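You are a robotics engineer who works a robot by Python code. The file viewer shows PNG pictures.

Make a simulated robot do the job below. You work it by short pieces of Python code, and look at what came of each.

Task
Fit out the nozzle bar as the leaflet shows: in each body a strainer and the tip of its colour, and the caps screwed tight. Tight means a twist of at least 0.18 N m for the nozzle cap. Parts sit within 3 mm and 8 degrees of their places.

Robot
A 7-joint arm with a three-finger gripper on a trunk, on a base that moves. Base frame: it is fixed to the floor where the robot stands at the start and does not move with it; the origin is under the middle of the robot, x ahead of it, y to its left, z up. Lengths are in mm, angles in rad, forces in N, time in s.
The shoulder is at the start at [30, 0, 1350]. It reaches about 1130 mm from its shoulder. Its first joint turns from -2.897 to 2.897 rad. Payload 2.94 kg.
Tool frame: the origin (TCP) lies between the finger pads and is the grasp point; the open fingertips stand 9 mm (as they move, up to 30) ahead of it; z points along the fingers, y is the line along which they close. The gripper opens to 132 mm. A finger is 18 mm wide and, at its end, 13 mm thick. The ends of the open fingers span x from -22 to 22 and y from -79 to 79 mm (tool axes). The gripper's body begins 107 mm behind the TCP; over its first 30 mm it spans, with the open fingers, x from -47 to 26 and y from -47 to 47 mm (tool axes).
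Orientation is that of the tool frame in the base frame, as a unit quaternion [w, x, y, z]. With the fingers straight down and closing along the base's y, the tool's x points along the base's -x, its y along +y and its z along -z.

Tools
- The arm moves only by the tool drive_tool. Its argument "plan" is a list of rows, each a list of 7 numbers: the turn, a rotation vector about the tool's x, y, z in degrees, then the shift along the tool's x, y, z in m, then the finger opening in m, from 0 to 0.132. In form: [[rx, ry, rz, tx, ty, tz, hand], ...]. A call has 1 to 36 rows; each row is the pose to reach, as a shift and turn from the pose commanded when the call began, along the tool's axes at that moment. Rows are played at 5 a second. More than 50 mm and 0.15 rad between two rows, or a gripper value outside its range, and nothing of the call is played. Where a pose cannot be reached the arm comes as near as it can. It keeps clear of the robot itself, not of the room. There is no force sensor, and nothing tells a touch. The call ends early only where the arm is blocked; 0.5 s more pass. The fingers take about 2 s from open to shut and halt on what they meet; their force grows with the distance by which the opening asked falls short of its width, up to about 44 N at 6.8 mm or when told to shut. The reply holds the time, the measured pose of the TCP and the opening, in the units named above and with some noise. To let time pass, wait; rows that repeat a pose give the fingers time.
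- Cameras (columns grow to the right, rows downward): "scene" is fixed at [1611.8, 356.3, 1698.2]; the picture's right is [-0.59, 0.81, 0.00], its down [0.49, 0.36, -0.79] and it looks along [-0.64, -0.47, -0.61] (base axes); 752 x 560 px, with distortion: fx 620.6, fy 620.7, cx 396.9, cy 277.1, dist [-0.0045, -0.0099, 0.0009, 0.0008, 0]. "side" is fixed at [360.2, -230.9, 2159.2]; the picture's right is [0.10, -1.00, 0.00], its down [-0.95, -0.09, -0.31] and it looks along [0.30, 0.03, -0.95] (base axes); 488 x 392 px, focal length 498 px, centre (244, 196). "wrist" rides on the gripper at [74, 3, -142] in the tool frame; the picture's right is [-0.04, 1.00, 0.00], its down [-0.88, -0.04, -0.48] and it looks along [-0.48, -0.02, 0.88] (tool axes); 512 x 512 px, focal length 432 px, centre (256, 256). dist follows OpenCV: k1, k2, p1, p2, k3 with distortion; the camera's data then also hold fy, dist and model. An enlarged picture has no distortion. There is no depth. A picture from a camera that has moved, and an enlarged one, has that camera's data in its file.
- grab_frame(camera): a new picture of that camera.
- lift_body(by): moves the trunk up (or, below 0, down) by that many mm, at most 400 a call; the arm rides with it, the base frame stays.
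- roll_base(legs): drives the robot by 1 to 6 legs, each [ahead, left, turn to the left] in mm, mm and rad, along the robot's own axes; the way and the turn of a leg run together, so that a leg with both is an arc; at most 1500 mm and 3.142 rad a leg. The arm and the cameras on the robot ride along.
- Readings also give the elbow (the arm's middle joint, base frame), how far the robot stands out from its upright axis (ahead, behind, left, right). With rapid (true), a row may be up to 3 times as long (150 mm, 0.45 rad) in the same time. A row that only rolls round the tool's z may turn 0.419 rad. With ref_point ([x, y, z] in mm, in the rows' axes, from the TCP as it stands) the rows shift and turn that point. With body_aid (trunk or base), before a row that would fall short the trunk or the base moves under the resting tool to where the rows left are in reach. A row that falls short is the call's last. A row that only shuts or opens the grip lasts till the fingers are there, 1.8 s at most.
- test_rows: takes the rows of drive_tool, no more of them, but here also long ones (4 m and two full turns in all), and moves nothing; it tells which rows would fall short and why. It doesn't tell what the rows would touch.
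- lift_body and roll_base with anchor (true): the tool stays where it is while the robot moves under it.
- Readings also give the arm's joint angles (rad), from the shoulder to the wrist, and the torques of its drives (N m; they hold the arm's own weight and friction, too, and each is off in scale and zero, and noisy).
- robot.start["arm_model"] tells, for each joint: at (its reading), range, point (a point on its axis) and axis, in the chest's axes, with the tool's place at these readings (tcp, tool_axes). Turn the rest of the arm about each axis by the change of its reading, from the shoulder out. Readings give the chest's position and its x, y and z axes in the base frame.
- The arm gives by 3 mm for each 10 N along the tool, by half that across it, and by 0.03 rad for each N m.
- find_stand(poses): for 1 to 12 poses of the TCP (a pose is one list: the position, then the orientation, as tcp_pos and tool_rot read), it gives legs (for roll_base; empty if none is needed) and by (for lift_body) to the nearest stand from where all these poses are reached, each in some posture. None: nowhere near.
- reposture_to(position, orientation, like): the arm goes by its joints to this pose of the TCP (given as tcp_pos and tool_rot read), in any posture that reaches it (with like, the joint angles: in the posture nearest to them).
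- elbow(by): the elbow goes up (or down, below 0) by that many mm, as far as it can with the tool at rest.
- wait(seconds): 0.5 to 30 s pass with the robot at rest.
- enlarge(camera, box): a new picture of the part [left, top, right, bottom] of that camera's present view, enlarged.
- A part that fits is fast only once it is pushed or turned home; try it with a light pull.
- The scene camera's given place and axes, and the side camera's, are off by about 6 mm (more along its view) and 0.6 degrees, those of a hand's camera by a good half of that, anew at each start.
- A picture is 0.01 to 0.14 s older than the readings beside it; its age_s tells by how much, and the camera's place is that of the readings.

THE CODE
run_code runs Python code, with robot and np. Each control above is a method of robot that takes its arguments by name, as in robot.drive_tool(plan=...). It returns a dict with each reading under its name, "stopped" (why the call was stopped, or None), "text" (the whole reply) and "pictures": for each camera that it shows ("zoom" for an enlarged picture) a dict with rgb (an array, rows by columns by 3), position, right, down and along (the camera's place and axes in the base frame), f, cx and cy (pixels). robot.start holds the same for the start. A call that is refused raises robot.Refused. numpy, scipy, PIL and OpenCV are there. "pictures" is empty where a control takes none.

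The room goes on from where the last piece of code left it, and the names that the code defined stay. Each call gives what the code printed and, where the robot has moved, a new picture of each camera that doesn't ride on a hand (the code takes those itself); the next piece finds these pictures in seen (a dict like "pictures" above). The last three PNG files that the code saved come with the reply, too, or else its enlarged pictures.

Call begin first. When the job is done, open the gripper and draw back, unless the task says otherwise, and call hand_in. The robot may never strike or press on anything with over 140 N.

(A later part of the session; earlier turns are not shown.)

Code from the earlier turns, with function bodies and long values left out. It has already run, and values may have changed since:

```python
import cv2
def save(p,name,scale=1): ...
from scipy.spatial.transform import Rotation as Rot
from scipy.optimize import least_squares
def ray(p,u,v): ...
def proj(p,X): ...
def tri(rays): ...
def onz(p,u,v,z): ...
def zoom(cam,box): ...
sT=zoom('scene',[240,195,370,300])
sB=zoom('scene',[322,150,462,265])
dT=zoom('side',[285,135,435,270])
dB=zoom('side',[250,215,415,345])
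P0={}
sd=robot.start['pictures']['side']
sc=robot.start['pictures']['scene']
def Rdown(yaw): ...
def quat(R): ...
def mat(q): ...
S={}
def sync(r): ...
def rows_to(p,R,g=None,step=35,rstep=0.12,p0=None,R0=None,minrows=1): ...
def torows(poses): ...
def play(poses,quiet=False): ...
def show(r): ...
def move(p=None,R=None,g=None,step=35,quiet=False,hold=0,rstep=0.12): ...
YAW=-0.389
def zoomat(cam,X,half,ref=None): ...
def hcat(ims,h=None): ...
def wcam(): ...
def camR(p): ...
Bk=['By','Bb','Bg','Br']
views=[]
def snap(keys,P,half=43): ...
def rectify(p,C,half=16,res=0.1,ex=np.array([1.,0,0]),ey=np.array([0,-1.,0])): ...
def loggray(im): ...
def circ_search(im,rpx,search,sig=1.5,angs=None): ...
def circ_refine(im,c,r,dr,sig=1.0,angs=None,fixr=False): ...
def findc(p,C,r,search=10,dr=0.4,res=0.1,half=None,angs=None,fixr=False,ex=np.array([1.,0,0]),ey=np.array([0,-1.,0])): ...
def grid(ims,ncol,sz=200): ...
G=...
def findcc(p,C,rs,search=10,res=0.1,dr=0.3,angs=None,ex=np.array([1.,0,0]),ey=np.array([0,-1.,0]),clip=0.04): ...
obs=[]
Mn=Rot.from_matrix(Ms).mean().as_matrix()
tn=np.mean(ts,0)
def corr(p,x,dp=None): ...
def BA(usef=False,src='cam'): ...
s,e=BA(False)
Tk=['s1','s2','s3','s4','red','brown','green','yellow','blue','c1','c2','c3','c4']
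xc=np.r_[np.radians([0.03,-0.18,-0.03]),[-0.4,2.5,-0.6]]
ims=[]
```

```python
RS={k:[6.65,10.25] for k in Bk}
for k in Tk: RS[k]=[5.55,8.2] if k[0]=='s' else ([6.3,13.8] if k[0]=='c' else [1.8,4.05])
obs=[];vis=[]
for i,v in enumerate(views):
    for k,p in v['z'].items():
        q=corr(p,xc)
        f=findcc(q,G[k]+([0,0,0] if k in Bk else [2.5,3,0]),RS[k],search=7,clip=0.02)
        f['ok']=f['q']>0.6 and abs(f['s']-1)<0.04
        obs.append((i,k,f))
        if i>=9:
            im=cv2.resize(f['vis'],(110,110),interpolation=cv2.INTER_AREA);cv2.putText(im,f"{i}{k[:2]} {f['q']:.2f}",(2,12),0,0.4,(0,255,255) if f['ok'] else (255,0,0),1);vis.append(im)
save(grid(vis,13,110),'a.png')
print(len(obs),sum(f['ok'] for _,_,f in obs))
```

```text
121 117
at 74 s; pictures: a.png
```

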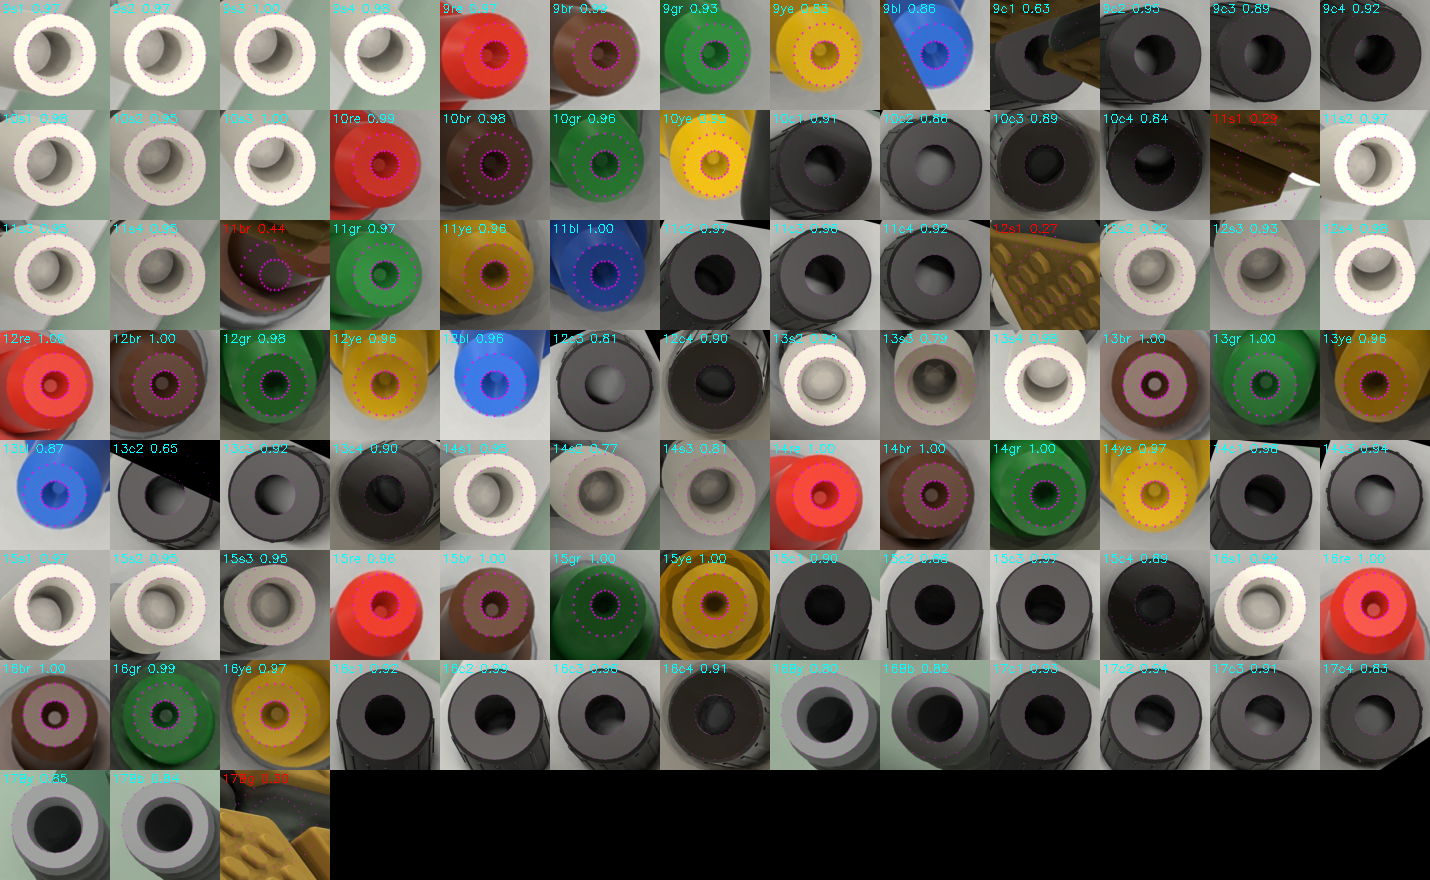

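```python
AK=Bk+Tk
def nompose(v):
    Rc=camR(v['w']); Rt=Rc@Mn.T
    return (np.array(v['w']['position'])+np.array(v['r']['tcp_pos'])+Rt@tn)/2, Rc
tn=np.array([73.6,3.3,-142.1])
def withpose(p,pos,R,fs=1.0):
    q=dict(p);q['position']=pos;q['right'],q['down'],q['along']=R.T;q['f']=p['f']*fs;q.pop('fy',None);return q
def fullBA(extra=[],x0=None,usef=False):
    nv=len(views); NP=[nompose(v) for v in views]
    O=[(i,AK.index(k),f['uv'],views[i]['z'][k]) for i,k,f in obs if f['ok']]
    I=np.array([o[0] for o in O]);J=np.array([o[1] for o in O]);XY=np.array([[(o[2][0]-o[3]['cx'])/o[3]['f'],(o[2][1]-o[3]['cy'])/o[3]['f']] for o in O])
    NPp=np.array([a for a,b in NP]);NPR=np.array([b for a,b in NP])
    def unpack(x): return x[:7],x[7:7+6*nv].reshape(nv,6),x[7+6*nv:7+6*nv+3*len(AK)].reshape(-1,3),x[7+6*nv+3*len(AK):].reshape(-1,6)
    def poses(x):
        m,d,X,E=unpack(x)
        R=Rot.from_rotvec(d[:,:3]).as_matrix()@NPR
        return NPp+d[:,3:]+R@m[3:6], R@Rot.from_rotvec(m[:3]).as_matrix()
    def res(x):
        m,d,X,E=unpack(x); P,R=poses(x)
        c=np.einsum('nij,ni->nj',R[I],X[J]-P[I])
        e=(c[:,:2]/c[:,2:]*(1+(m[6] if usef else 0))-XY)*c[:,2:]/0.04
        out=[e.ravel(),m[:3]/0.006,m[3:6]/4,[m[6]/0.01],(d[:,:3]/0.002).ravel(),(d[:,3:]/0.55).ravel()]
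        for (cam,ob),xe in zip(extra,E):
            Rn=camR(cam)@Rot.from_rotvec(xe[:3]).as_matrix();pn=cam['position']+xe[3:]
            for k,xy in ob:
                c=(X[AK.index(k)]-pn)@Rn; out.append((c[:2]/c[2]-xy)*c[2]/0.1)
            out+=[xe[:3]/0.01,xe[3:]/8]
        return np.concatenate(out)
    if x0 is None: x0=np.r_[xc,0,np.zeros(6*nv),np.concatenate([G[k] for k in AK])]
    x0=np.r_[x0,np.zeros(7+6*nv+3*len(AK)+6*len(extra)-len(x0))]
    s=least_squares(res,x0,x_scale='jac',loss='soft_l1',f_scale=2)
    m,d,X,E=unpack(s.x); e=s.fun[:2*len(O)]*0.04
    print('rms',e.std(),'max',abs(e).max(),'mount',np.degrees(m[:3]),m[3:6],m[6]*100,'view rot sd',np.degrees(d[:,:3].std(0)),'pos sd',d[:,3:].std(0))
    cov=np.linalg.inv(s.jac.T@s.jac);print('sd mount',np.degrees(np.sqrt(np.diag(cov))[:3]),np.sqrt(np.diag(cov))[3:6])
    return s,m,d,dict(zip(AK,X)),E,poses(s.x)
s,m,d,Xm,E,VP=fullBA(usef=True)
s,m,d,Xm,E,VP=fullBA()
for k in AK: print(k,Xm[k])
print(np.linalg.norm(np.diff([Xm[k] for k in Bk],axis=0),axis=1),np.linalg.norm(np.diff([Xm[k] for k in Tk[4:9]],axis=0),axis=1))
```

```text
rms 0.004751847592435064 max 0.01424055122145943 mount [-0.05 -0.26 -0.25] [0.66 2.7  1.06] 0.013110021903945375 view rot sd [0.05 0.04 0.04] pos sd [0.29 0.32 0.33]
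sd mount [0.04 0.06 0.08] [0.22 1.96 3.61]
rms 0.004726681089074372 max 0.014375794021099501 mount [-0.05 -0.26 -0.25] [0.66 2.72 1.07] -5.268516551557024e-19 view rot sd [0.05 0.04 0.04] pos sd [0.29 0.32 0.33]
sd mount [0.04 0.06 0.08] [0.22 1.96 3.61]
By [ 616.19 -323.32  963.99]
Bb [ 585.25 -397.09  963.93]
Bg [ 554.3  -470.88  963.96]
Br [ 523.35 -544.69  963.98]
s1 [ 903.38 -455.4   908.97]
s2 [ 871.93 -508.82  908.95]
s3 [ 840.48 -562.25  908.93]
s4 [ 809.04 -615.69  908.87]
red [ 867.42 -398.24  891.95]
brown [ 835.96 -451.68  891.95]
green [ 804.51 -505.1   891.93]
yellow [ 773.06 -558.53  891.89]
blue [ 741.62 -611.98  891.87]
c1 [ 818.47 -367.66  895.99]
c2 [ 779.11 -405.18  895.97]
c3 [ 776.51 -453.07  895.93]
c4 [ 744.2  -495.99  895.93]
[79.99 80.02 80.04] [62.01 62.   62.   62.  ]
at 74 s; pictures: none, as the robot has not moved
```

```python
xc=m[:6].copy(); M=dict(Xm)
def pnp(cam,ob,prior=(0.01,8),sig=0.05):
    R0=camR(cam)
    def res(x):
        Rn=R0@Rot.from_rotvec(x[:3]).as_matrix();pn=cam['position']+x[3:]
        out=[]
        for X,xy in ob:
            c=(X-pn)@Rn; out.append((c[:2]/c[2]-xy)*c[2]/sig)
        return np.concatenate(out+[x[:3]/prior[0],x[3:]/prior[1]])
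    s=least_squares(res,np.zeros(6),x_scale='jac',loss='soft_l1',f_scale=2)
    return cam['position']+s.x[3:],R0@Rot.from_rotvec(s.x[:3]).as_matrix(),s.fun[:-6].reshape(-1,2)*sig,s.x
def nxy(p,uv): return np.array([(uv[0]-p['cx'])/p['f'],(uv[1]-p['cy'])/p['f']])
pts={'s1':((330,463),(204,68)),'s2':((280,354),(260,104)),'s3':((234,253),(317,141)),'s4':((190,157),(375,179)),
'red':((551,522),(137,103)),'brown':((495,412),(192,141)),'green':((442,309),(249,177)),'yellow':((392,212),(305,215)),'blue':((345,120),(364,254)),
'c1':((730,474),(103,148)),'c2':((722,373),(141,192)),'c3':((617,317),(193,199)),'c4':((585,228),(239,238))}
ptsB={'By':((614,344),(124,116)),'Bb':((501,245),(210,161)),'Bg':((397,153),(299,208)),'Br':((299,67),(391,257))}
CAM={}
for nm,cam,pT,pB,j,s_ in (('scene',sc,sT,sB,0,1.3),('side',sd,dT,dB,1,1.0)):
    ob=[(M[k],nxy(pT,np.array(v[j])/s_)) for k,v in pts.items()]+[(M[k],nxy(pB,np.array(v[j])/s_)) for k,v in ptsB.items()]
    pos,R,e,x=pnp(cam,ob,sig=0.4);print(nm,e.std(),np.degrees(x[:3]),x[3:])
    ob=[]
    for k in AK:
        p=withpose(pB if k in Bk else pT,pos,R)
        f=findcc(p,M[k],RS[k],search=1.5,dr=0.5,clip=0.02)
        if f['q']>0.3 and k[0] in 'Bsc': ob.append((M[k],nxy(p,f['uv'])))
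        print(k,f['X']-M[k],round(f['q'],2),round(f['s'],3),end=' | ')
    pos,R,e,x=pnp(cam,ob,sig=0.07);print('\n',nm,len(ob),e.std(),np.degrees(x[:3]),x[3:])
    CAM[nm]=(pos,R)
```

```text
scene 0.18026837722939185 [-0.46  0.3  -1.07] [2.78 5.33 6.92]
By [-0.23  0.06  0.  ] 0.45 1.002 | Bb [-0.47 -0.27  0.  ] 0.42 1.005 | Bg [-0.62 -0.54  0.  ] 0.36 1.001 | Br [-0.8  -0.81  0.  ] 0.33 1.002 | s1 [0.97 0.93 0.  ] 0.47 1.007 | s2 [0.87 0.74 0.  ] 0.48 1.007 | s3 [0.72 0.56 0.  ] 0.4 1.009 | s4 [0.38 0.26 0.  ] 0.42 1.005 | red [0.88 0.9  0.  ] 0.44 0.963 | brown [0.76 0.79 0.  ] 0.35 0.961 | green [0.57 0.58 0.  ] 0.39 0.958 | yellow [0.45 0.28 0.  ] 0.53 0.939 | blue [ 0.12 -0.03  0.  ] 0.42 0.964 | c1 [0.71 0.59 0.  ] 0.27 0.979 | c2 [0.62 0.61 0.  ] 0.31 0.969 | c3 [0.35 0.32 0.  ] 0.37 0.975 | c4 [0.23 0.31 0.  ] 0.42 0.966 | 
 scene 11 0.04857894358843152 [-0.63  0.26 -1.  ] [-0.74  3.55  9.7 ]
side 0.5314568815252109 [ 0.05 -0.08 -0.31] [2.86 0.08 8.83]
By [-0.29  0.04  0.  ] 0.35 1.007 | Bb [-0.31 -0.32  0.  ] 0.31 1.001 | Bg [-0.33 -0.55  0.  ] 0.4 1.002 | Br [-0.38 -0.98  0.  ] 0.42 1.01 | s1 [ 0.63 -0.73  0.  ] 0.31 1.015 | s2 [ 0.67 -0.92  0.  ] 0.32 1.011 | s3 [ 0.63 -1.12  0.  ] 0.41 1.011 | s4 [ 0.54 -1.34  0.  ] 0.38 1.008 | red [ 0.39 -0.42  0.  ] 0.44 0.985 | brown [ 0.32 -0.72  0.  ] 0.37 1.01 | green [ 0.43 -0.74  0.  ] 0.42 0.945 | yellow [ 0.55 -1.46  0.  ] 0.4 1.002 | blue [ 0.29 -1.43  0.  ] 0.35 0.992 | c1 [ 0.2  -0.39  0.  ] 0.44 0.987 | c2 [ 0.14 -0.54  0.  ] 0.29 0.992 | c3 [ 0.08 -0.76  0.  ] 0.43 0.995 | c4 [ 0.1  -0.82  0.  ] 0.4 0.987 | 
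 side 11 0.048700306640285906 [ 0.13 -0.3  -0.24] [ 2.74 -5.12  5.29]
at 74 s; pictures: none, as the robot has not moved
```

```python
Mt=Mn@Rot.from_rotvec(xc[:3]).as_matrix(); tt=tn+Mn@xc[3:6]   # true mount
print(tt,Mt*100)
REF={'scene':withpose(sc,*CAM['scene']),'side':withpose(sd,*CAM['side'])}
def Z(cam,X,half=None):
    half=half or {'scene':47,'side':33}[cam]
    return withpose(zoomat(cam,X,half,REF[cam]),*CAM[cam])
LM=set(AK)
def locate(keys=None,nmax=5,verbose=True,settle=True):
    r=robot.wait(seconds=0.5) if settle else S['r']
    w=wcam(); pos,Rc=nompose(dict(w=w,r=r)); pos=pos+Rc@xc[3:6]; Rc=Rc@Rot.from_rotvec(xc[:3]).as_matrix()
    w=withpose(w,pos,Rc); ob=[];used=[];vis=[]
    Rt=Rc@Mt.T; tp=pos-Rt@tt
    for k in (keys or sorted(LM,key=lambda k:np.linalg.norm(M[k]-tp))):
        if len(ob)>=nmax: break
        u,v=proj(w,M[k])
        if not(20<u<492 and 20<v<485) or (M[k]-pos)@Rc[:,2]<0: continue
        p=withpose(zoomat('wrist',M[k],43,w),pos,Rc)
        f=findcc(p,M[k],RS[k],search=3.5,clip=0.02); vis.append(f['vis'])
        if f['q']>0.55 and abs(f['s']-1)<0.035: ob.append((M[k],nxy(p,f['uv'])));used.append(k)
    if ob:
        pos,Rc,e,x=pnp(w,ob,prior=(0.0012,0.55),sig=0.02)
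    else: e=np.zeros(1);x=np.zeros(6)
    w=withpose(w,pos,Rc); Rt=Rc@Mt.T; tp=pos-Rt@tt
    L=dict(w=w,pos=pos,Rc=Rc,p=tp,R=Rt,used=used,r=r,vis=vis)
    if verbose: print('loc',used,'res',round(float(abs(e).max()),3),'tcp',tp,'vs cmd',tp-S['p'],'rot vs cmd',np.degrees(Rot.from_matrix(Rt@S['R'].T).as_rotvec()),'gap',r['finger_gap'])
    return L
def WZ(L,X,half=43): return withpose(zoomat('wrist',X,half,L['w']),L['pos'],L['Rc'])
def T2W(L,x): return L['p']+L['R']@np.asarray(x,float)
def W2T(L,X): return L['R'].T@(np.asarray(X,float)-L['p'])
def draw(p,pts,col=(255,0,255),closed=False,im=None):
    im=p['rgb'].copy() if im is None else im
    uv=proj(p,np.array(pts))-0.5
    cv2.polylines(im,[np.round(uv*16).astype(np.int32)],closed,col,1,cv2.LINE_AA,4);return im
YS=0.651
move([600,-434,1080],Rdown(YS),quiet=True)
move([570,-434,1020],Rdown(YS),g=0.016,hold=8)
L=locate()
pw=WZ(L,T2W(L,[0,0,15]),60); ps=Z('scene',T2W(L,[0,0,10]),24)
save(pw,'a.png',2);save(ps,'b.png',1.4)
```

```text
[  70.67    3.83 -142.45] [[ -4.21 -87.88 -47.54]
 [ 99.91  -3.42  -2.54]
 [  0.61 -47.61  87.94]]
t 79.2 tcp [ 571.1 -430.5 1018.8] err [ 1.1  3.5 -1.2] rot err [-0.   -0.   -0.21] gap 15.7 q [ 0.07  0.18  0.64  1.72  0.    0.6  -1.1 ]
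loc ['Bg', 'c4', 'c3', 'brown'] res 0.005 tcp [ 572.09 -429.93 1018.97] vs cmd [ 2.09  4.07 -1.03] rot vs cmd [ 0.06 -0.11 -0.22] gap 15.7
at 80 s; pictures: scene, side, a.png, b.png
```

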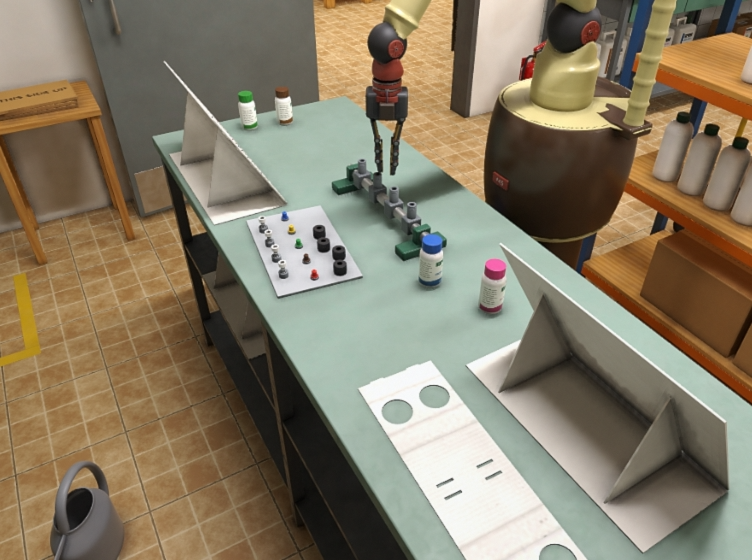

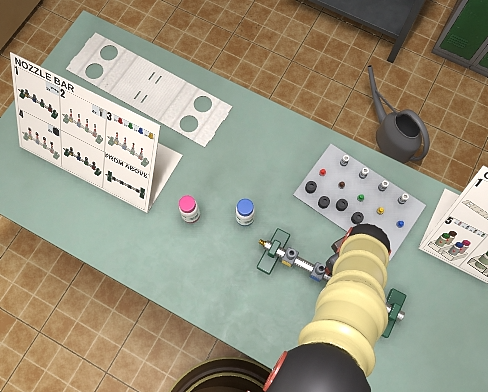

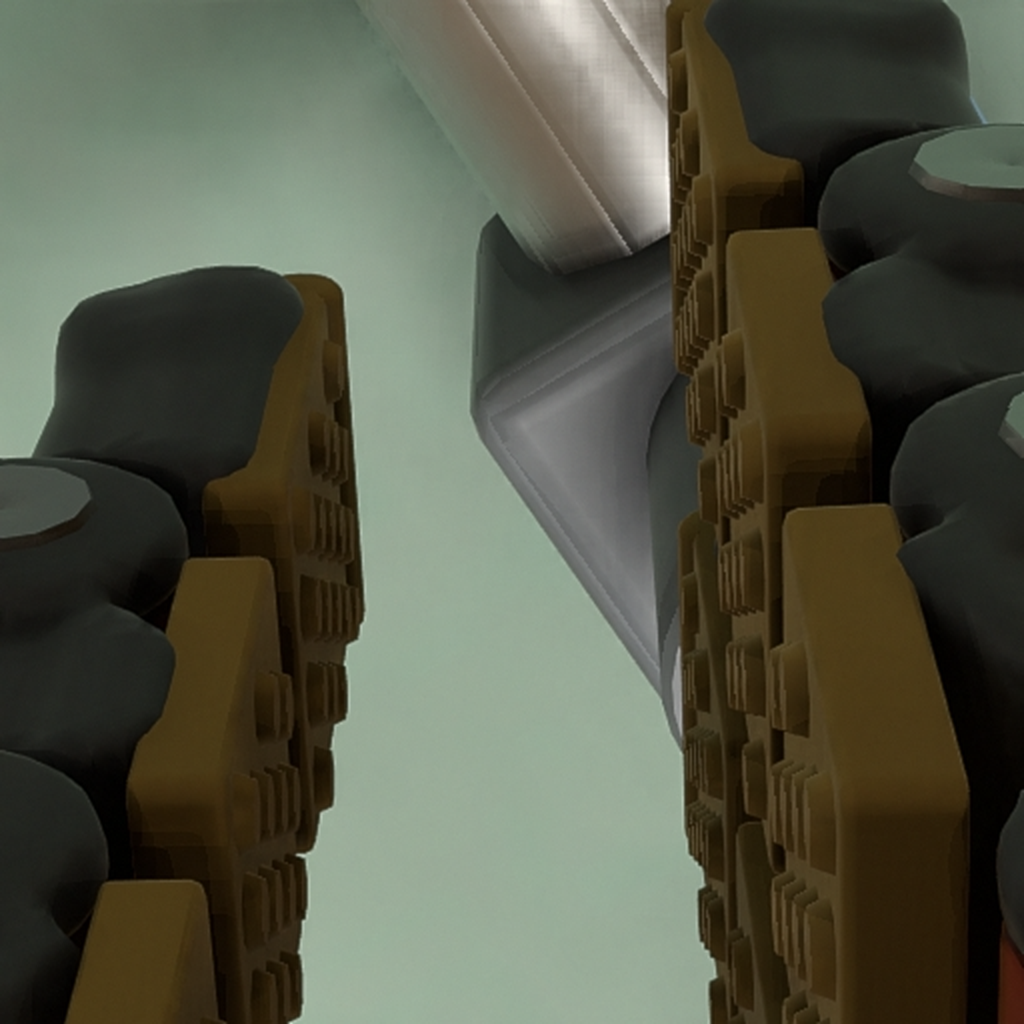

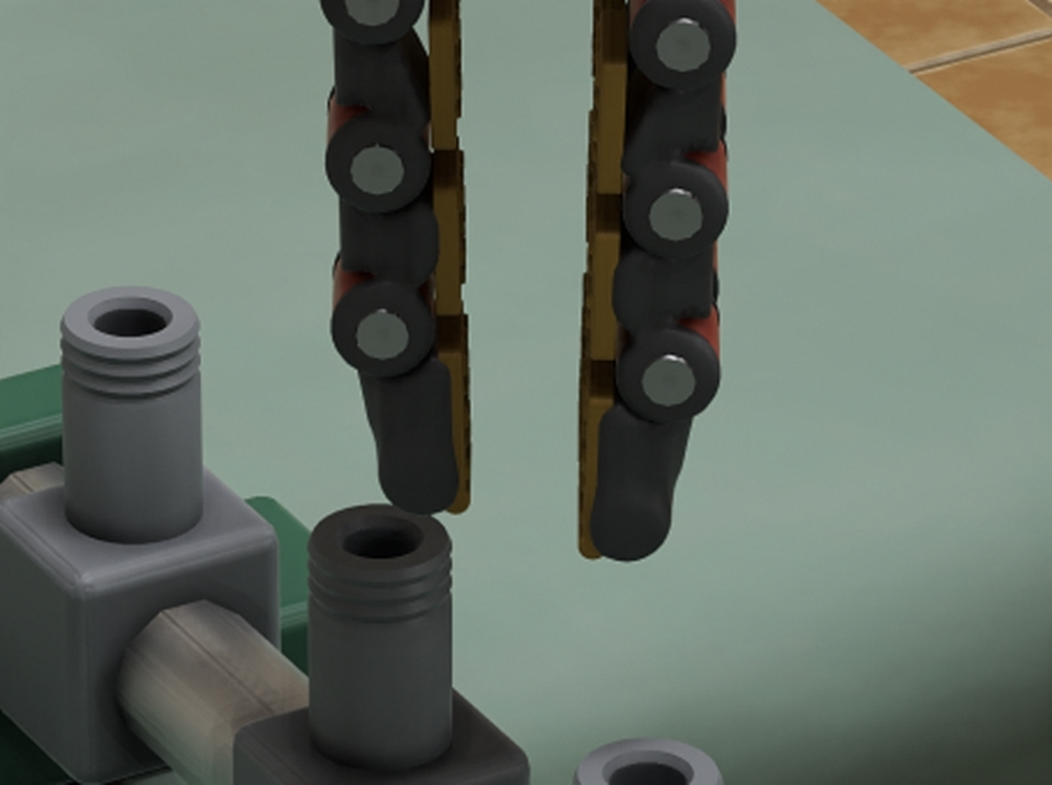

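```python
def onplane(p,uv,P,n):
    o,d=ray(p,*uv);return o+d*((np.asarray(P)-o)@n)/(d@n)
def tplane(L,p,uv,ax,val):
    e=np.zeros(3);e[ax]=val
    return W2T(L,onplane(p,uv,T2W(L,e),L['R'][:,ax]))
X,e=tri([ray(pw,364/2,638/2),ray(ps,470/1.4,514/1.4)]);print('thumb far corner',W2T(L,X),e)
zt=W2T(L,X)[2]
for uv in [(343,275),(364,638),(668,-5),(676,372),(680,515)]: print(uv,tplane(L,pw,np.array(uv)/2,2,zt))
for uv,x in [((470,514),-9),((579,559),-22),((625,561),-22),((381,333),-11),((668,380),-24),((331,325),-9),((379,480),-9),((719,375),-22)]: print(uv,tplane(L,ps,np.array(uv)/1.4,0,x))
def sideview(p,C,half=25,res=0.1):
    d=np.asarray(C)-p['position'];d[2]=0;d/=np.linalg.norm(d);ex=np.cross(d,[0,0,1.]);
    return rectify(p,C,half,res,ex,np.array([0,0,-1.]))
def ruler(im,half,res=0.1,step=5):
    im=im.copy();n=im.shape[0]
    for a in np.arange(-half,half+0.1,step):
        i=int(round((a+half)/res)); cv2.line(im,(0,i),(12,i),(255,0,255),1);cv2.line(im,(n-12,i),(n,i),(255,0,255),1);cv2.line(im,(i,0),(i,12),(255,0,255),1);cv2.line(im,(i,n-12),(i,n),(255,0,255),1)
        cv2.putText(im,str(int(-a)),(14,i+4),0,0.35,(255,0,255),1)
    return im
ims=[ruler(sideview(Z('scene',M[k],24),M[k]-[0,0,dz],30,0.12),30,0.12) for k,dz in (('s1',20),('red',10),('c1',10))]
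save(hcat(ims),'a.png')
```

```text
thumb far corner [-10.43  -8.02  23.62] [0.03, 0.03]
(343, 275) [ 8.85 -7.87 23.62]
(364, 638) [-10.43  -8.05  23.62]
(668, -5) [21.84  7.92 23.62]
(676, 372) [ 3.26  7.9  23.62]
(680, 515) [-4.3   7.94 23.62]
(470, 514) [-9.   -8.01 24.4 ]
(579, 559) [-22.     7.83  24.37]
(625, 561) [-22.    14.47  24.61]
(381, 333) [-11.   -20.81  -5.65]
(668, 380) [-24.    20.2   -5.59]
(331, 325) [ -9.   -28.    -5.77]
(379, 480) [ -9.   -21.19  19.04]
(719, 375) [-22.    27.47  -5.41]
at 80 s; pictures: a.png
```

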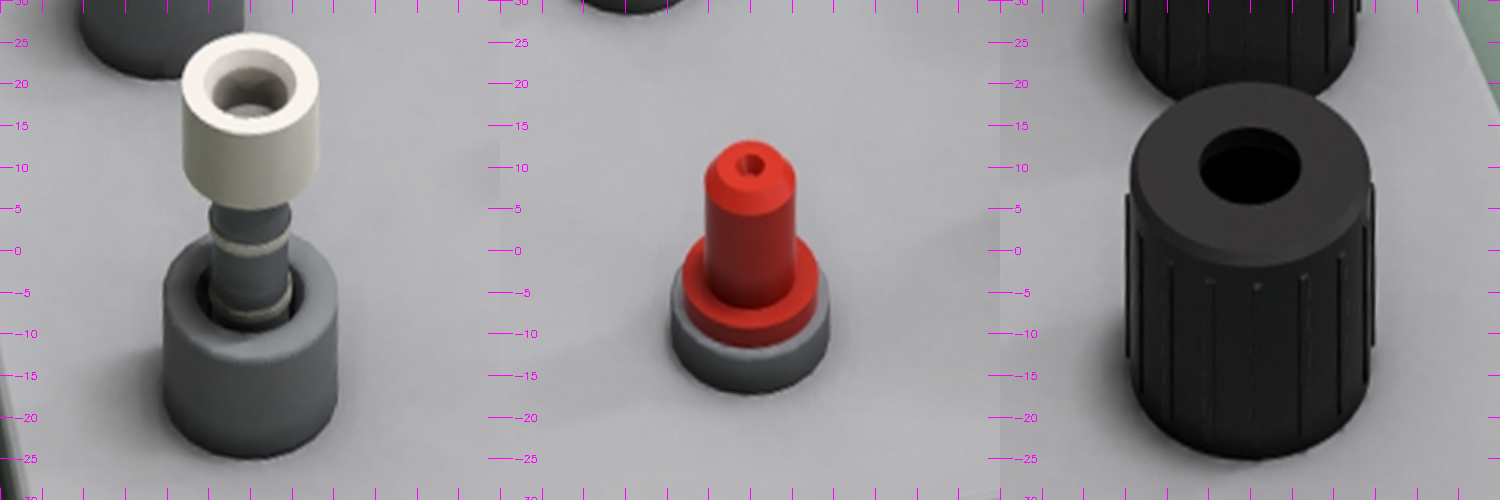

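```python
ims=[];FT=[]
for g in (0.016,0.008,0.024,0.030,0.040,0.050):
    move(g=g,hold=3,quiet=True)
    L=locate(nmax=3)
    gap=L['r']['finger_gap']
    ps=Z('scene',T2W(L,[0,0,10]),30)
    out=[]
    for x,y in ((-11,-(gap/2+12.7)),(-24,gap/2+12.6)):
        f=findcc(ps,T2W(L,[x,y,-4.5]),[3.6],search=4,dr=0.6,ex=L['R'][:,1],ey=L['R'][:,2]);out.append(W2T(L,f['X']));ims.append(f['vis'])
    print(gap,out);FT.append((gap,out))
save(grid(ims,6,130),'a.png')
```

```text
loc ['Bg', 'c4', 'c3'] res 0.004 tcp [ 572.09 -429.93 1019.05] vs cmd [ 2.09  4.07 -0.95] rot vs cmd [ 0.05 -0.1  -0.22] gap 15.7
15.7 [array([-11.  , -20.65,  -5.11]), array([-24.  ,  20.35,  -5.16])]
loc ['Bg', 'c4', 'c3'] res 0.005 tcp [ 572.57 -430.36 1019.33] vs cmd [ 2.57  3.64 -0.67] rot vs cmd [ 0.06 -0.06 -0.22] gap 7.6
7.6 [array([-11.  , -16.56,  -6.34]), array([-24.  ,  16.24,  -6.39])]
loc ['Bg', 'c4', 'c3'] res 0.007 tcp [ 572.46 -429.98 1018.75] vs cmd [ 2.46  4.02 -1.25] rot vs cmd [ 0.05  0.01 -0.23] gap 23.2
23.2 [array([-11.  , -24.54,  -4.62]), array([-24.  ,  24.3 ,  -4.88])]
loc ['Bb', 'Bg', 'c4'] res 0.015 tcp [ 571.53 -430.13 1019.31] vs cmd [ 1.53  3.87 -0.69] rot vs cmd [ 0.    0.11 -0.22] gap 29.7
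29.7 [array([-11.  , -27.59,  -4.21]), array([-24.  ,  27.33,  -4.4 ])]
loc ['Bb', 'Bg', 'c4'] res 0.016 tcp [ 571.86 -430.17 1019.28] vs cmd [ 1.86  3.83 -0.72] rot vs cmd [ 0.    0.17 -0.22] gap 39.4
39.4 [array([-11.  , -32.63,  -3.99]), array([-24.  ,  32.33,  -4.24])]
loc ['Bb', 'Bg', 'c4'] res 0.011 tcp [ 572.34 -430.19 1019.28] vs cmd [ 2.34  3.81 -0.72] rot vs cmd [ 0.31 -0.16 -0.23] gap 49.8
49.8 [array([-11.  , -37.61,  -4.14]), array([-24.  ,  37.39,  -4.22])]
at 91 s; pictures: scene, side, a.png
```

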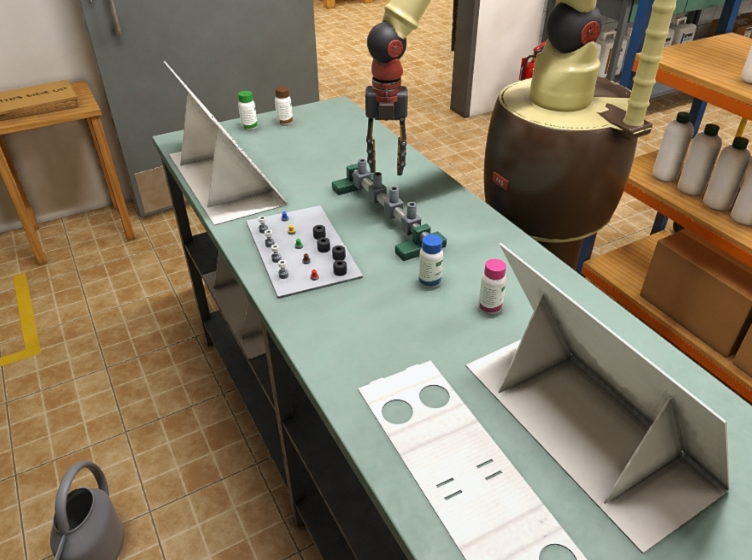

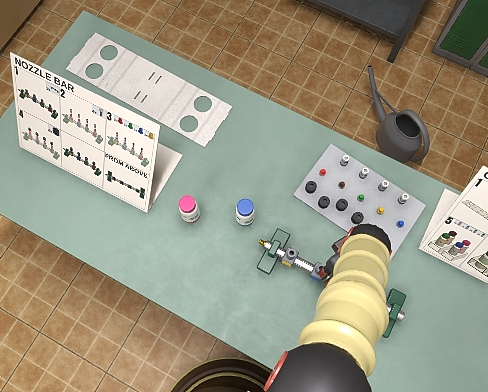

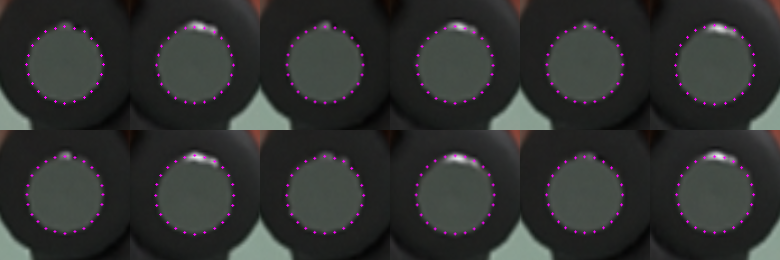

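```python
S['off']=L['p']-S['p']; S['roff']=np.zeros(3)
def tipz(g): return float(np.interp(g,[0,7.6,15.7,23.2,30,40,50],[21.8,23.3,24.5,24.9,25.3,25.5,25.4]))
def cmdR(R): return Rot.from_rotvec(-S['roff']).as_matrix()@R
def go(p,R=None,g=None,step=35,quiet=True,hold=0):
    S['Rd']=S['Rd'] if R is None else R
    S['pd']=np.array(p,float)
    return move(S['pd']-S['off'],cmdR(S['Rd']),g,step,quiet,hold)
def upd(L,gain=1.0,rg=0.6):
    S['off']=S['off']+gain*(L['p']-S['p']-S['off'])
    ro=Rot.from_matrix(L['R']@S['R'].T).as_rotvec(); S['roff']=S['roff']+rg*(ro-S['roff'])
def servo(p,R=None,g=None,tol=0.35,n=5,step=35,keys=None,ztol=0.6,nmax=4):
    for i in range(n):
        go(p,R,g,step)
        L=locate(keys,nmax=nmax,verbose=False); e=L['p']-p
        er=np.degrees(Rot.from_matrix(L['R']@S['Rd'].T).as_rotvec())
        print(' servo',i,L['used'],'err',e,'rot',er,'gap',L['r']['finger_gap'])
        ok=np.linalg.norm(e[:2])<tol and abs(e[2])<ztol
        upd(L,1.0 if np.linalg.norm(e)>1.2 else 0.65)
        if ok: break
    return L
print('leaflet top L',tri([ray(REF['scene'],500,244),ray(REF['side'],158,119)]))
print('leaflet R',onz(REF['scene'],218,122,1128),onz(REF['scene'],286,204,869),onz(REF['side'],420,225,869))
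R1=Rdown(0.85)
go([650,-440,1030],Rdown(YS),g=0.030)
go([880,-455,1000],R1)
def gp(k,R,depth,gap,yoff):  # tcp for grasp
    return M[k]-R@np.array([-0.2,yoff,0])+[0,0,tipz(gap)-depth]
g1=gp('s1',R1,7,15.4,0.35);print(g1)
L=servo(g1+[0,0,22],R1)
save(hcat([WZ(L,T2W(L,[0,0,30]),70),Z('scene',M['s1'],35)]),'a.png')
```

```text
leaflet top L (array([ 858.19,   15.95, 1137.06]), [0.2, 0.2])
leaflet R [ 821.35 -701.28 1128.  ] [ 686.33 -663.14  869.  ] [ 746.34 -666.41  869.  ]
[ 903.51 -455.78  926.43]
 servo 0 ['s1', 's2', 'brown', 'red'] err [-0.78 -1.88  1.83] rot [ 0.17 -0.09 -0.21] gap 29.5
 servo 1 ['s1', 's2', 'brown', 'red'] err [ 0.08 -0.56  0.46] rot [ 0.13 -0.08 -0.21] gap 29.5
 servo 2 ['s1', 's2', 'brown', 'red'] err [ 0.12 -0.54  0.45] rot [ 0.13 -0.08 -0.21] gap 29.5
 servo 3 ['s1', 's2', 'brown', 'red'] err [-0.17 -0.66  0.58] rot [-0.23  0.38  0.28] gap 29.5
 servo 4 ['s1', 's2', 'brown', 'red'] err [ 0.42 -0.29 -1.15] rot [-0.31 -0.25  0.29] gap 29.5
at 100 s; pictures: scene, side, a.png
```

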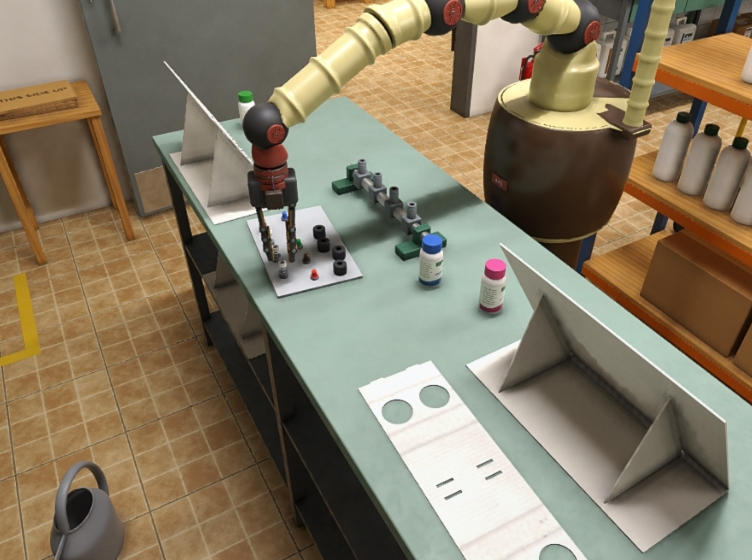

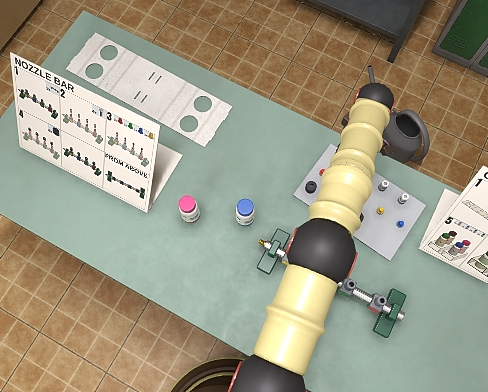

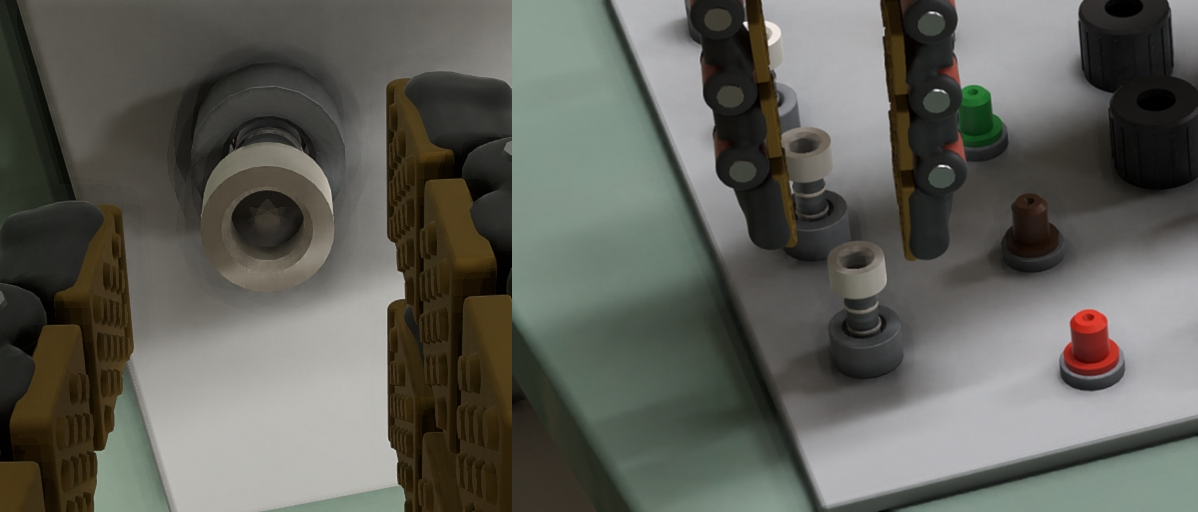

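```python
S['roff']=np.zeros(3)
def upd(L,gain=1.0): S['off']=S['off']+gain*(L['p']-S['p']-S['off'])
def approach(p,R=None,g=None,back=10,step=5,hold=0):
    S['Rd']=S['Rd'] if R is None else R; S['pd']=np.array(p,float); c=S['pd']-S['off']
    a=rows_to(c+[0,0,back],S['Rd'],g); b=rows_to(c,S['Rd'],g,step=step,p0=a[-1][0],R0=S['Rd'])
    return play(a+[a[-1]]+b+[b[-1]]*hold,True)
tg=g1+[0,0,22]
for i in range(6):
    approach(tg)
    L=locate(nmax=3,verbose=False);print(i,L['p']-tg,np.degrees(Rot.from_matrix(L['R']@S['Rd'].T).as_rotvec()),np.array(L['r']['joint angles'])*100)
    if i in (1,3,4): upd(L)
```

```text
0 [-0.7  -1.51  0.04] [ 0.08  0.15 -0.21] [  -8.   111.7   22.    69.8    0.   110.3 -115.2]
1 [-0.44 -0.95 -1.4 ] [-0.02  0.19 -0.22] [  -8.   111.9   22.    69.6    0.   110.1 -115. ]
2 [-0.11  0.37  1.47] [ 0.05  0.17 -0.21] [  -8.2  111.5   21.8   69.8    0.   110.5 -114.8]
3 [0.49 1.85 0.38] [ 0.05  0.21 -0.22] [  -8.4  111.7   21.8   69.8    0.   110.3 -114.7]
4 [-0.71 -0.93  0.59] [ 0.05  0.14 -0.22] [  -8.   111.7   21.8   70.     0.   110.3 -115. ]
5 [-0.04  0.61 -0.49] [ 0.08  0.17 -0.21] [  -8.4  111.9   21.8   69.8    0.   110.1 -114.8]
at 110 s; pictures: scene, side, 383_zoom.png, 384_zoom.png, 385_zoom.png
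```

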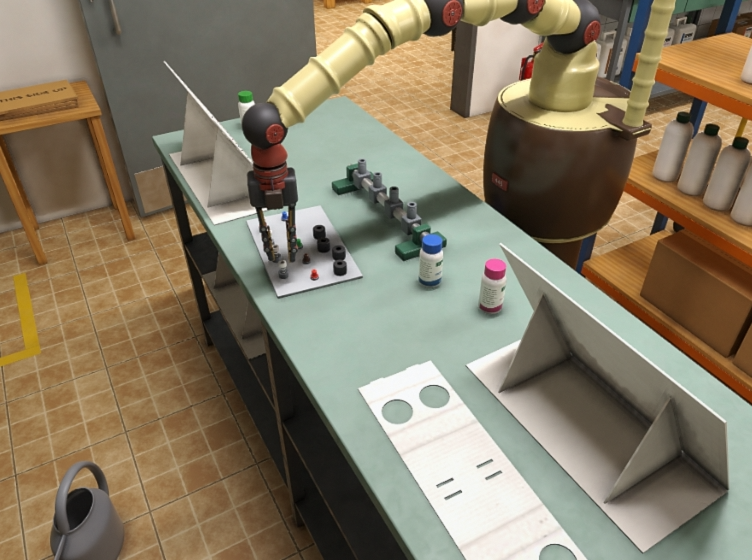

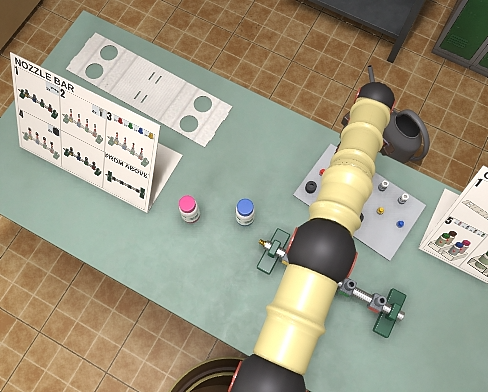

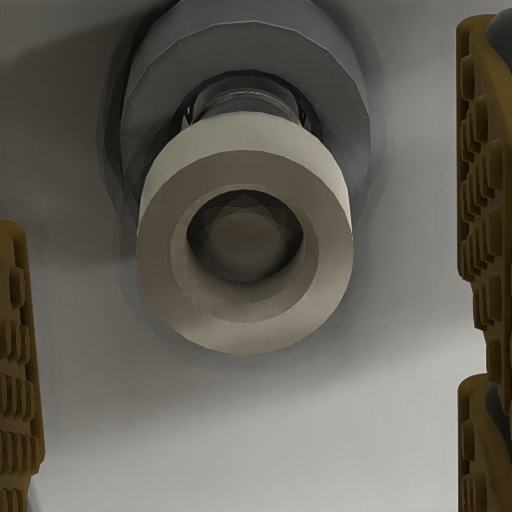

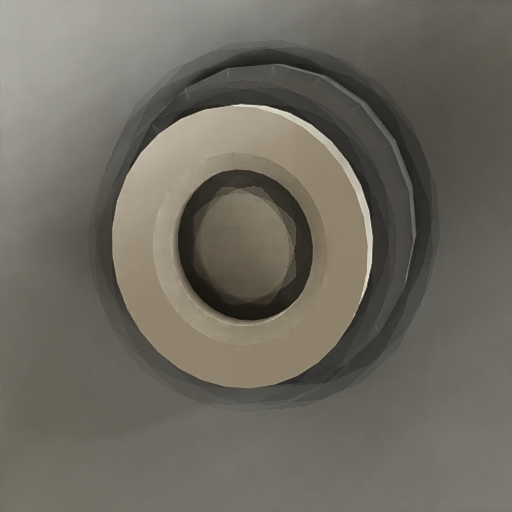

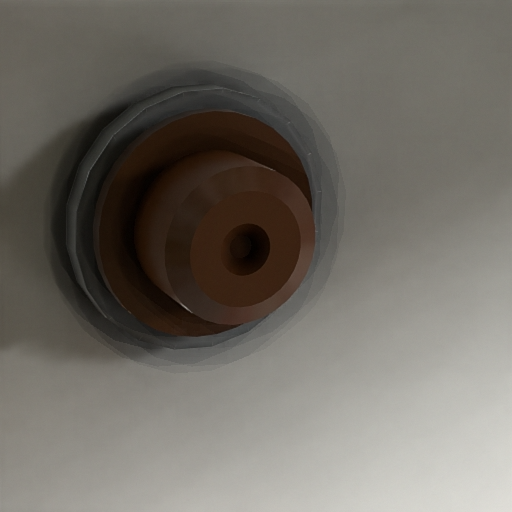

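```python
prev=L['p']
for d in [(0,0,0),(0,1,0),(0,1,0),(0,-1,0),(0,-.5,0),(0,-.5,0),(0,-.5,0),(.5,0,0),(.5,0,0),(-1,0,0),(0,0,-1),(0,0,-1),(0,0,-2),(0,0,-2),(0,0,0)]:
    move(S['p']+np.array(d),quiet=True)
    L=locate(nmax=3,verbose=False);print(d,L['p']-prev,'off',L['p']-S['p'],np.degrees(Rot.from_matrix(L['R']@S['Rd'].T).as_rotvec()));prev=L['p']
save(L['w'],'a.png',0.6)
```

```text
(0, 0, 0) [-0.02  0.04  0.02] off [1.27 1.12 0.03] [ 0.08  0.18 -0.21]
(0, 1, 0) [-0.6   0.66 -0.12] off [ 0.68  0.78 -0.09] [ 0.05  0.24 -0.22]
(0, 1, 0) [-0.01  1.24  1.01] off [0.67 1.02 0.92] [ 0.02  0.2  -0.23]
(0, -1, 0) [-0.36 -1.52  0.01] off [0.31 0.5  0.93] [ 0.1   0.17 -0.2 ]
(0, -0.5, 0) [0.56 0.37 0.03] off [0.87 1.37 0.96] [ 0.14  0.08 -0.2 ]
(0, -0.5, 0) [ 0.42 -1.06 -0.22] off [1.29 0.81 0.74] [ 0.06  0.13 -0.21]
(0, -0.5, 0) [ 0.48 -0.97 -0.13] off [1.78 0.34 0.62] [ 0.05  0.19 -0.21]
(0.5, 0, 0) [ 0.61  0.21 -0.15] off [1.89 0.56 0.47] [ 0.1   0.15 -0.2 ]
(0.5, 0, 0) [0.84 0.46 1.01] off [2.23 1.02 1.48] [ 0.03  0.22 -0.22]
(-1, 0, 0) [-2.1   0.2  -0.38] off [1.13 1.22 1.1 ] [-0.01  0.17 -0.22]
(0, 0, -1) [ 0.2  -1.3  -1.48] off [ 1.33 -0.07  0.62] [ 0.08  0.13 -0.2 ]
(0, 0, -1) [-0.62  0.68 -1.04] off [0.71 0.61 0.58] [ 0.06  0.19 -0.21]
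(0, 0, -2) [ 0.39 -0.87 -1.02] off [ 1.1  -0.26  1.56] [ 0.04  0.19 -0.21]
(0, 0, -2) [ 0.81  0.41 -2.28] off [1.91 0.15 1.28] [-0.    0.2  -0.22]
(0, 0, 0) [-0.03 -0.02  0.05] off [1.87 0.12 1.33] [ 0.    0.19 -0.22]
at 125 s; pictures: scene, side, a.png
```

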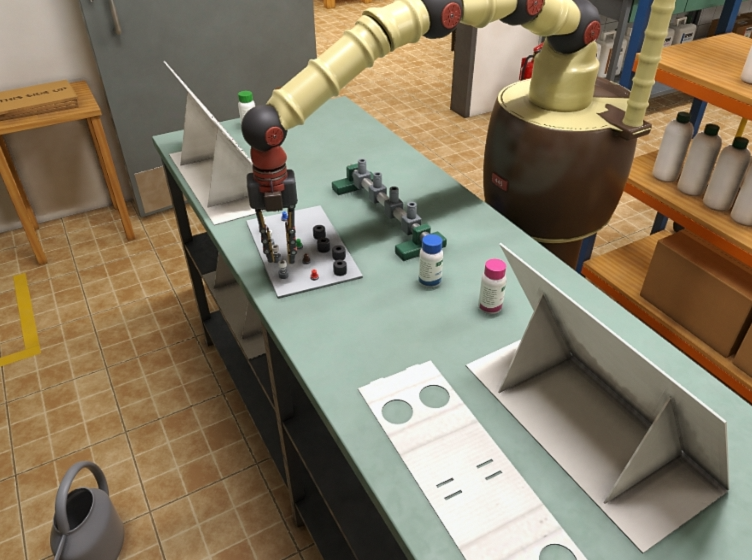

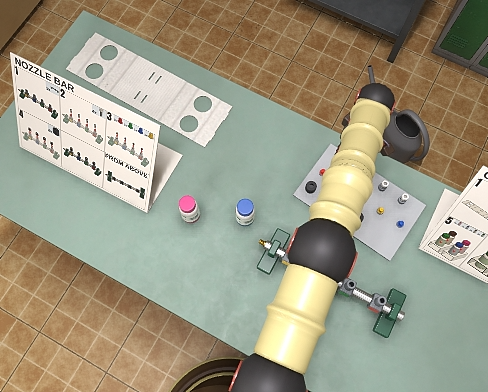

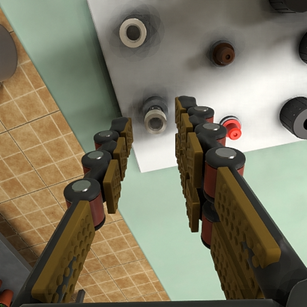

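```python
S['off']=np.array([1.2,0.65,0.8]); S['n']=6
def updm(L,cap=6):
    S['n']=min(S['n']+1,cap); S['off']=S['off']+(L['p']-S['p']-S['off'])/S['n']
def servo(p,R=None,g=None,tol=0.45,ztol=0.8,n=8,step=10,keys=None,nmax=3,nmin=1,far=False,verbose=True):
    if far: S['n']=0
    p=np.asarray(p,float)
    for i in range(n):
        if np.linalg.norm(p-S['off']-S['p'])<1.0: approach(p,R,g,back=1.2)
        else: go(p,R,g,step)
        L=locate(keys,nmax=nmax,verbose=False); e=L['p']-p; updm(L)
        ok=np.linalg.norm(e[:2])<tol and abs(e[2])<ztol and i+1>=nmin
        if ok: break
    if verbose: print(' servo',i+1,L['used'],'err',e,'rot',np.degrees(Rot.from_matrix(L['R']@S['Rd'].T).as_rotvec()),'off',S['off'],'gap',L['r']['finger_gap'])
    return L
L=servo(g1,R1,g=0.026)
save(hcat([WZ(L,T2W(L,[0,0,22]),60),Z('scene',M['s1'],24)]),'a.png')
print(W2T(L,M['s1']))
```

```text
servo 2 ['s1', 's2', 'brown'] err [-0.2  -0.27 -0.63] rot [-0.11 -0.04 -0.24] off [1.13 0.36 0.77] gap 25.6
[-0.55  0.41 16.83]
at 128 s; pictures: scene, side, a.png
```

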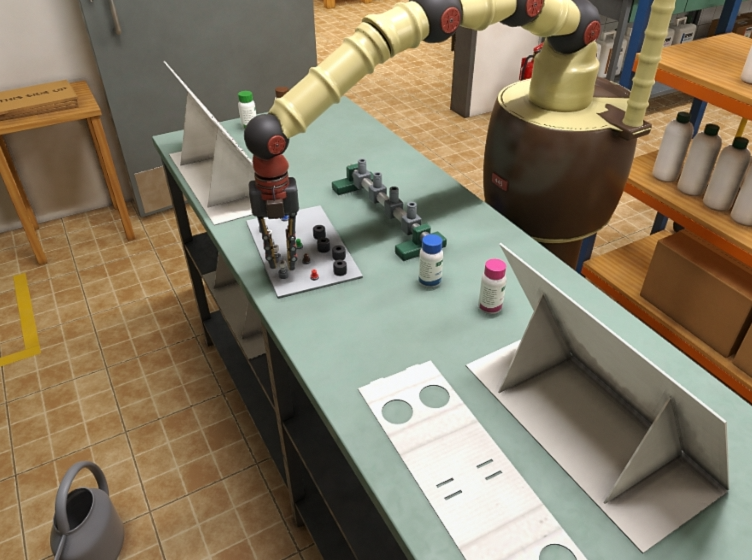

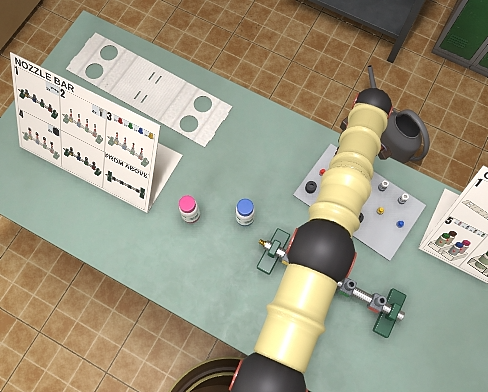

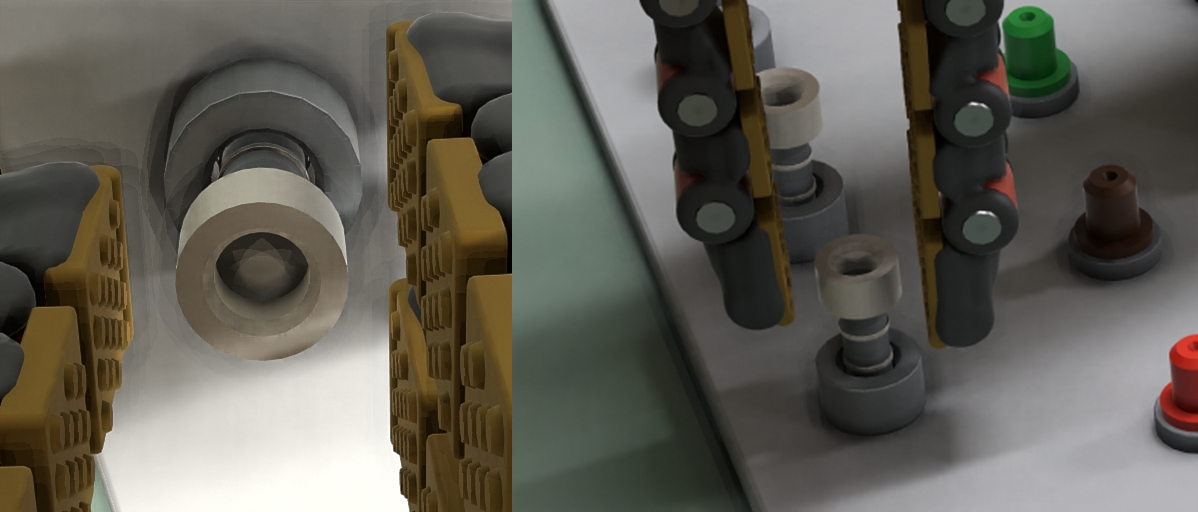

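```python
LM.discard('s1')
move(g=0.0115,hold=3)
L=locate()
def inhand(L,rs,guess,search=3,scene=True):
    C=T2W(L,guess); pw=WZ(L,C,43); ex,ey=L['R'][:,0],L['R'][:,1]
    f=findcc(pw,C,rs,search=search,clip=0.02,ex=ex,ey=ey); out=dict(fw=f,pw=pw,w=W2T(L,f['X']))
    s='wrist-only %s s %.3f q %.2f'%(out['w'],f['s'],f['q'])
    if scene:
        ps=Z('scene',C,24); g=findcc(ps,f['X'],rs,search=search,dr=0.5,clip=0.02,ex=ex,ey=ey)
        X,e=tri([ray(pw,*f['uv']),ray(ps,*g['uv'])]); out.update(fs=g,ps=ps,X=X,t=W2T(L,X)); s+=' | both %s gap %s q %.2f s %.3f'%(out['t'],e,g['q'],g['s'])
    print(' inhand',s); return out
h=inhand(L,RS['s1'],[-0.3,0.4,16.8])
save(hcat([WZ(L,T2W(L,[0,0,22]),60),h['ps'],h['fw']['vis'],h['fs']['vis']],400),'a.png')
```

```text
t 129.8 tcp [ 903.  -457.1  926.2] err [ 0.65 -0.91  0.65] rot err [-0.15  0.06 -0.29] gap 15.4 q [-0.08  1.15  0.22  0.69 -0.    1.08 -1.15]
loc ['s2', 'brown', 'red'] res 0.006 tcp [ 903.04 -456.35  925.81] vs cmd [ 0.69 -0.16  0.26] rot vs cmd [-0.18  0.07 -0.24] gap 15.4
 inhand wrist-only [-0.81  0.54 16.8 ] s 0.999 q 0.84 | both [-0.81  0.52 16.78] gap [0.02, 0.02] q 0.57 s 0.998
at 130 s; pictures: scene, side, a.png
```

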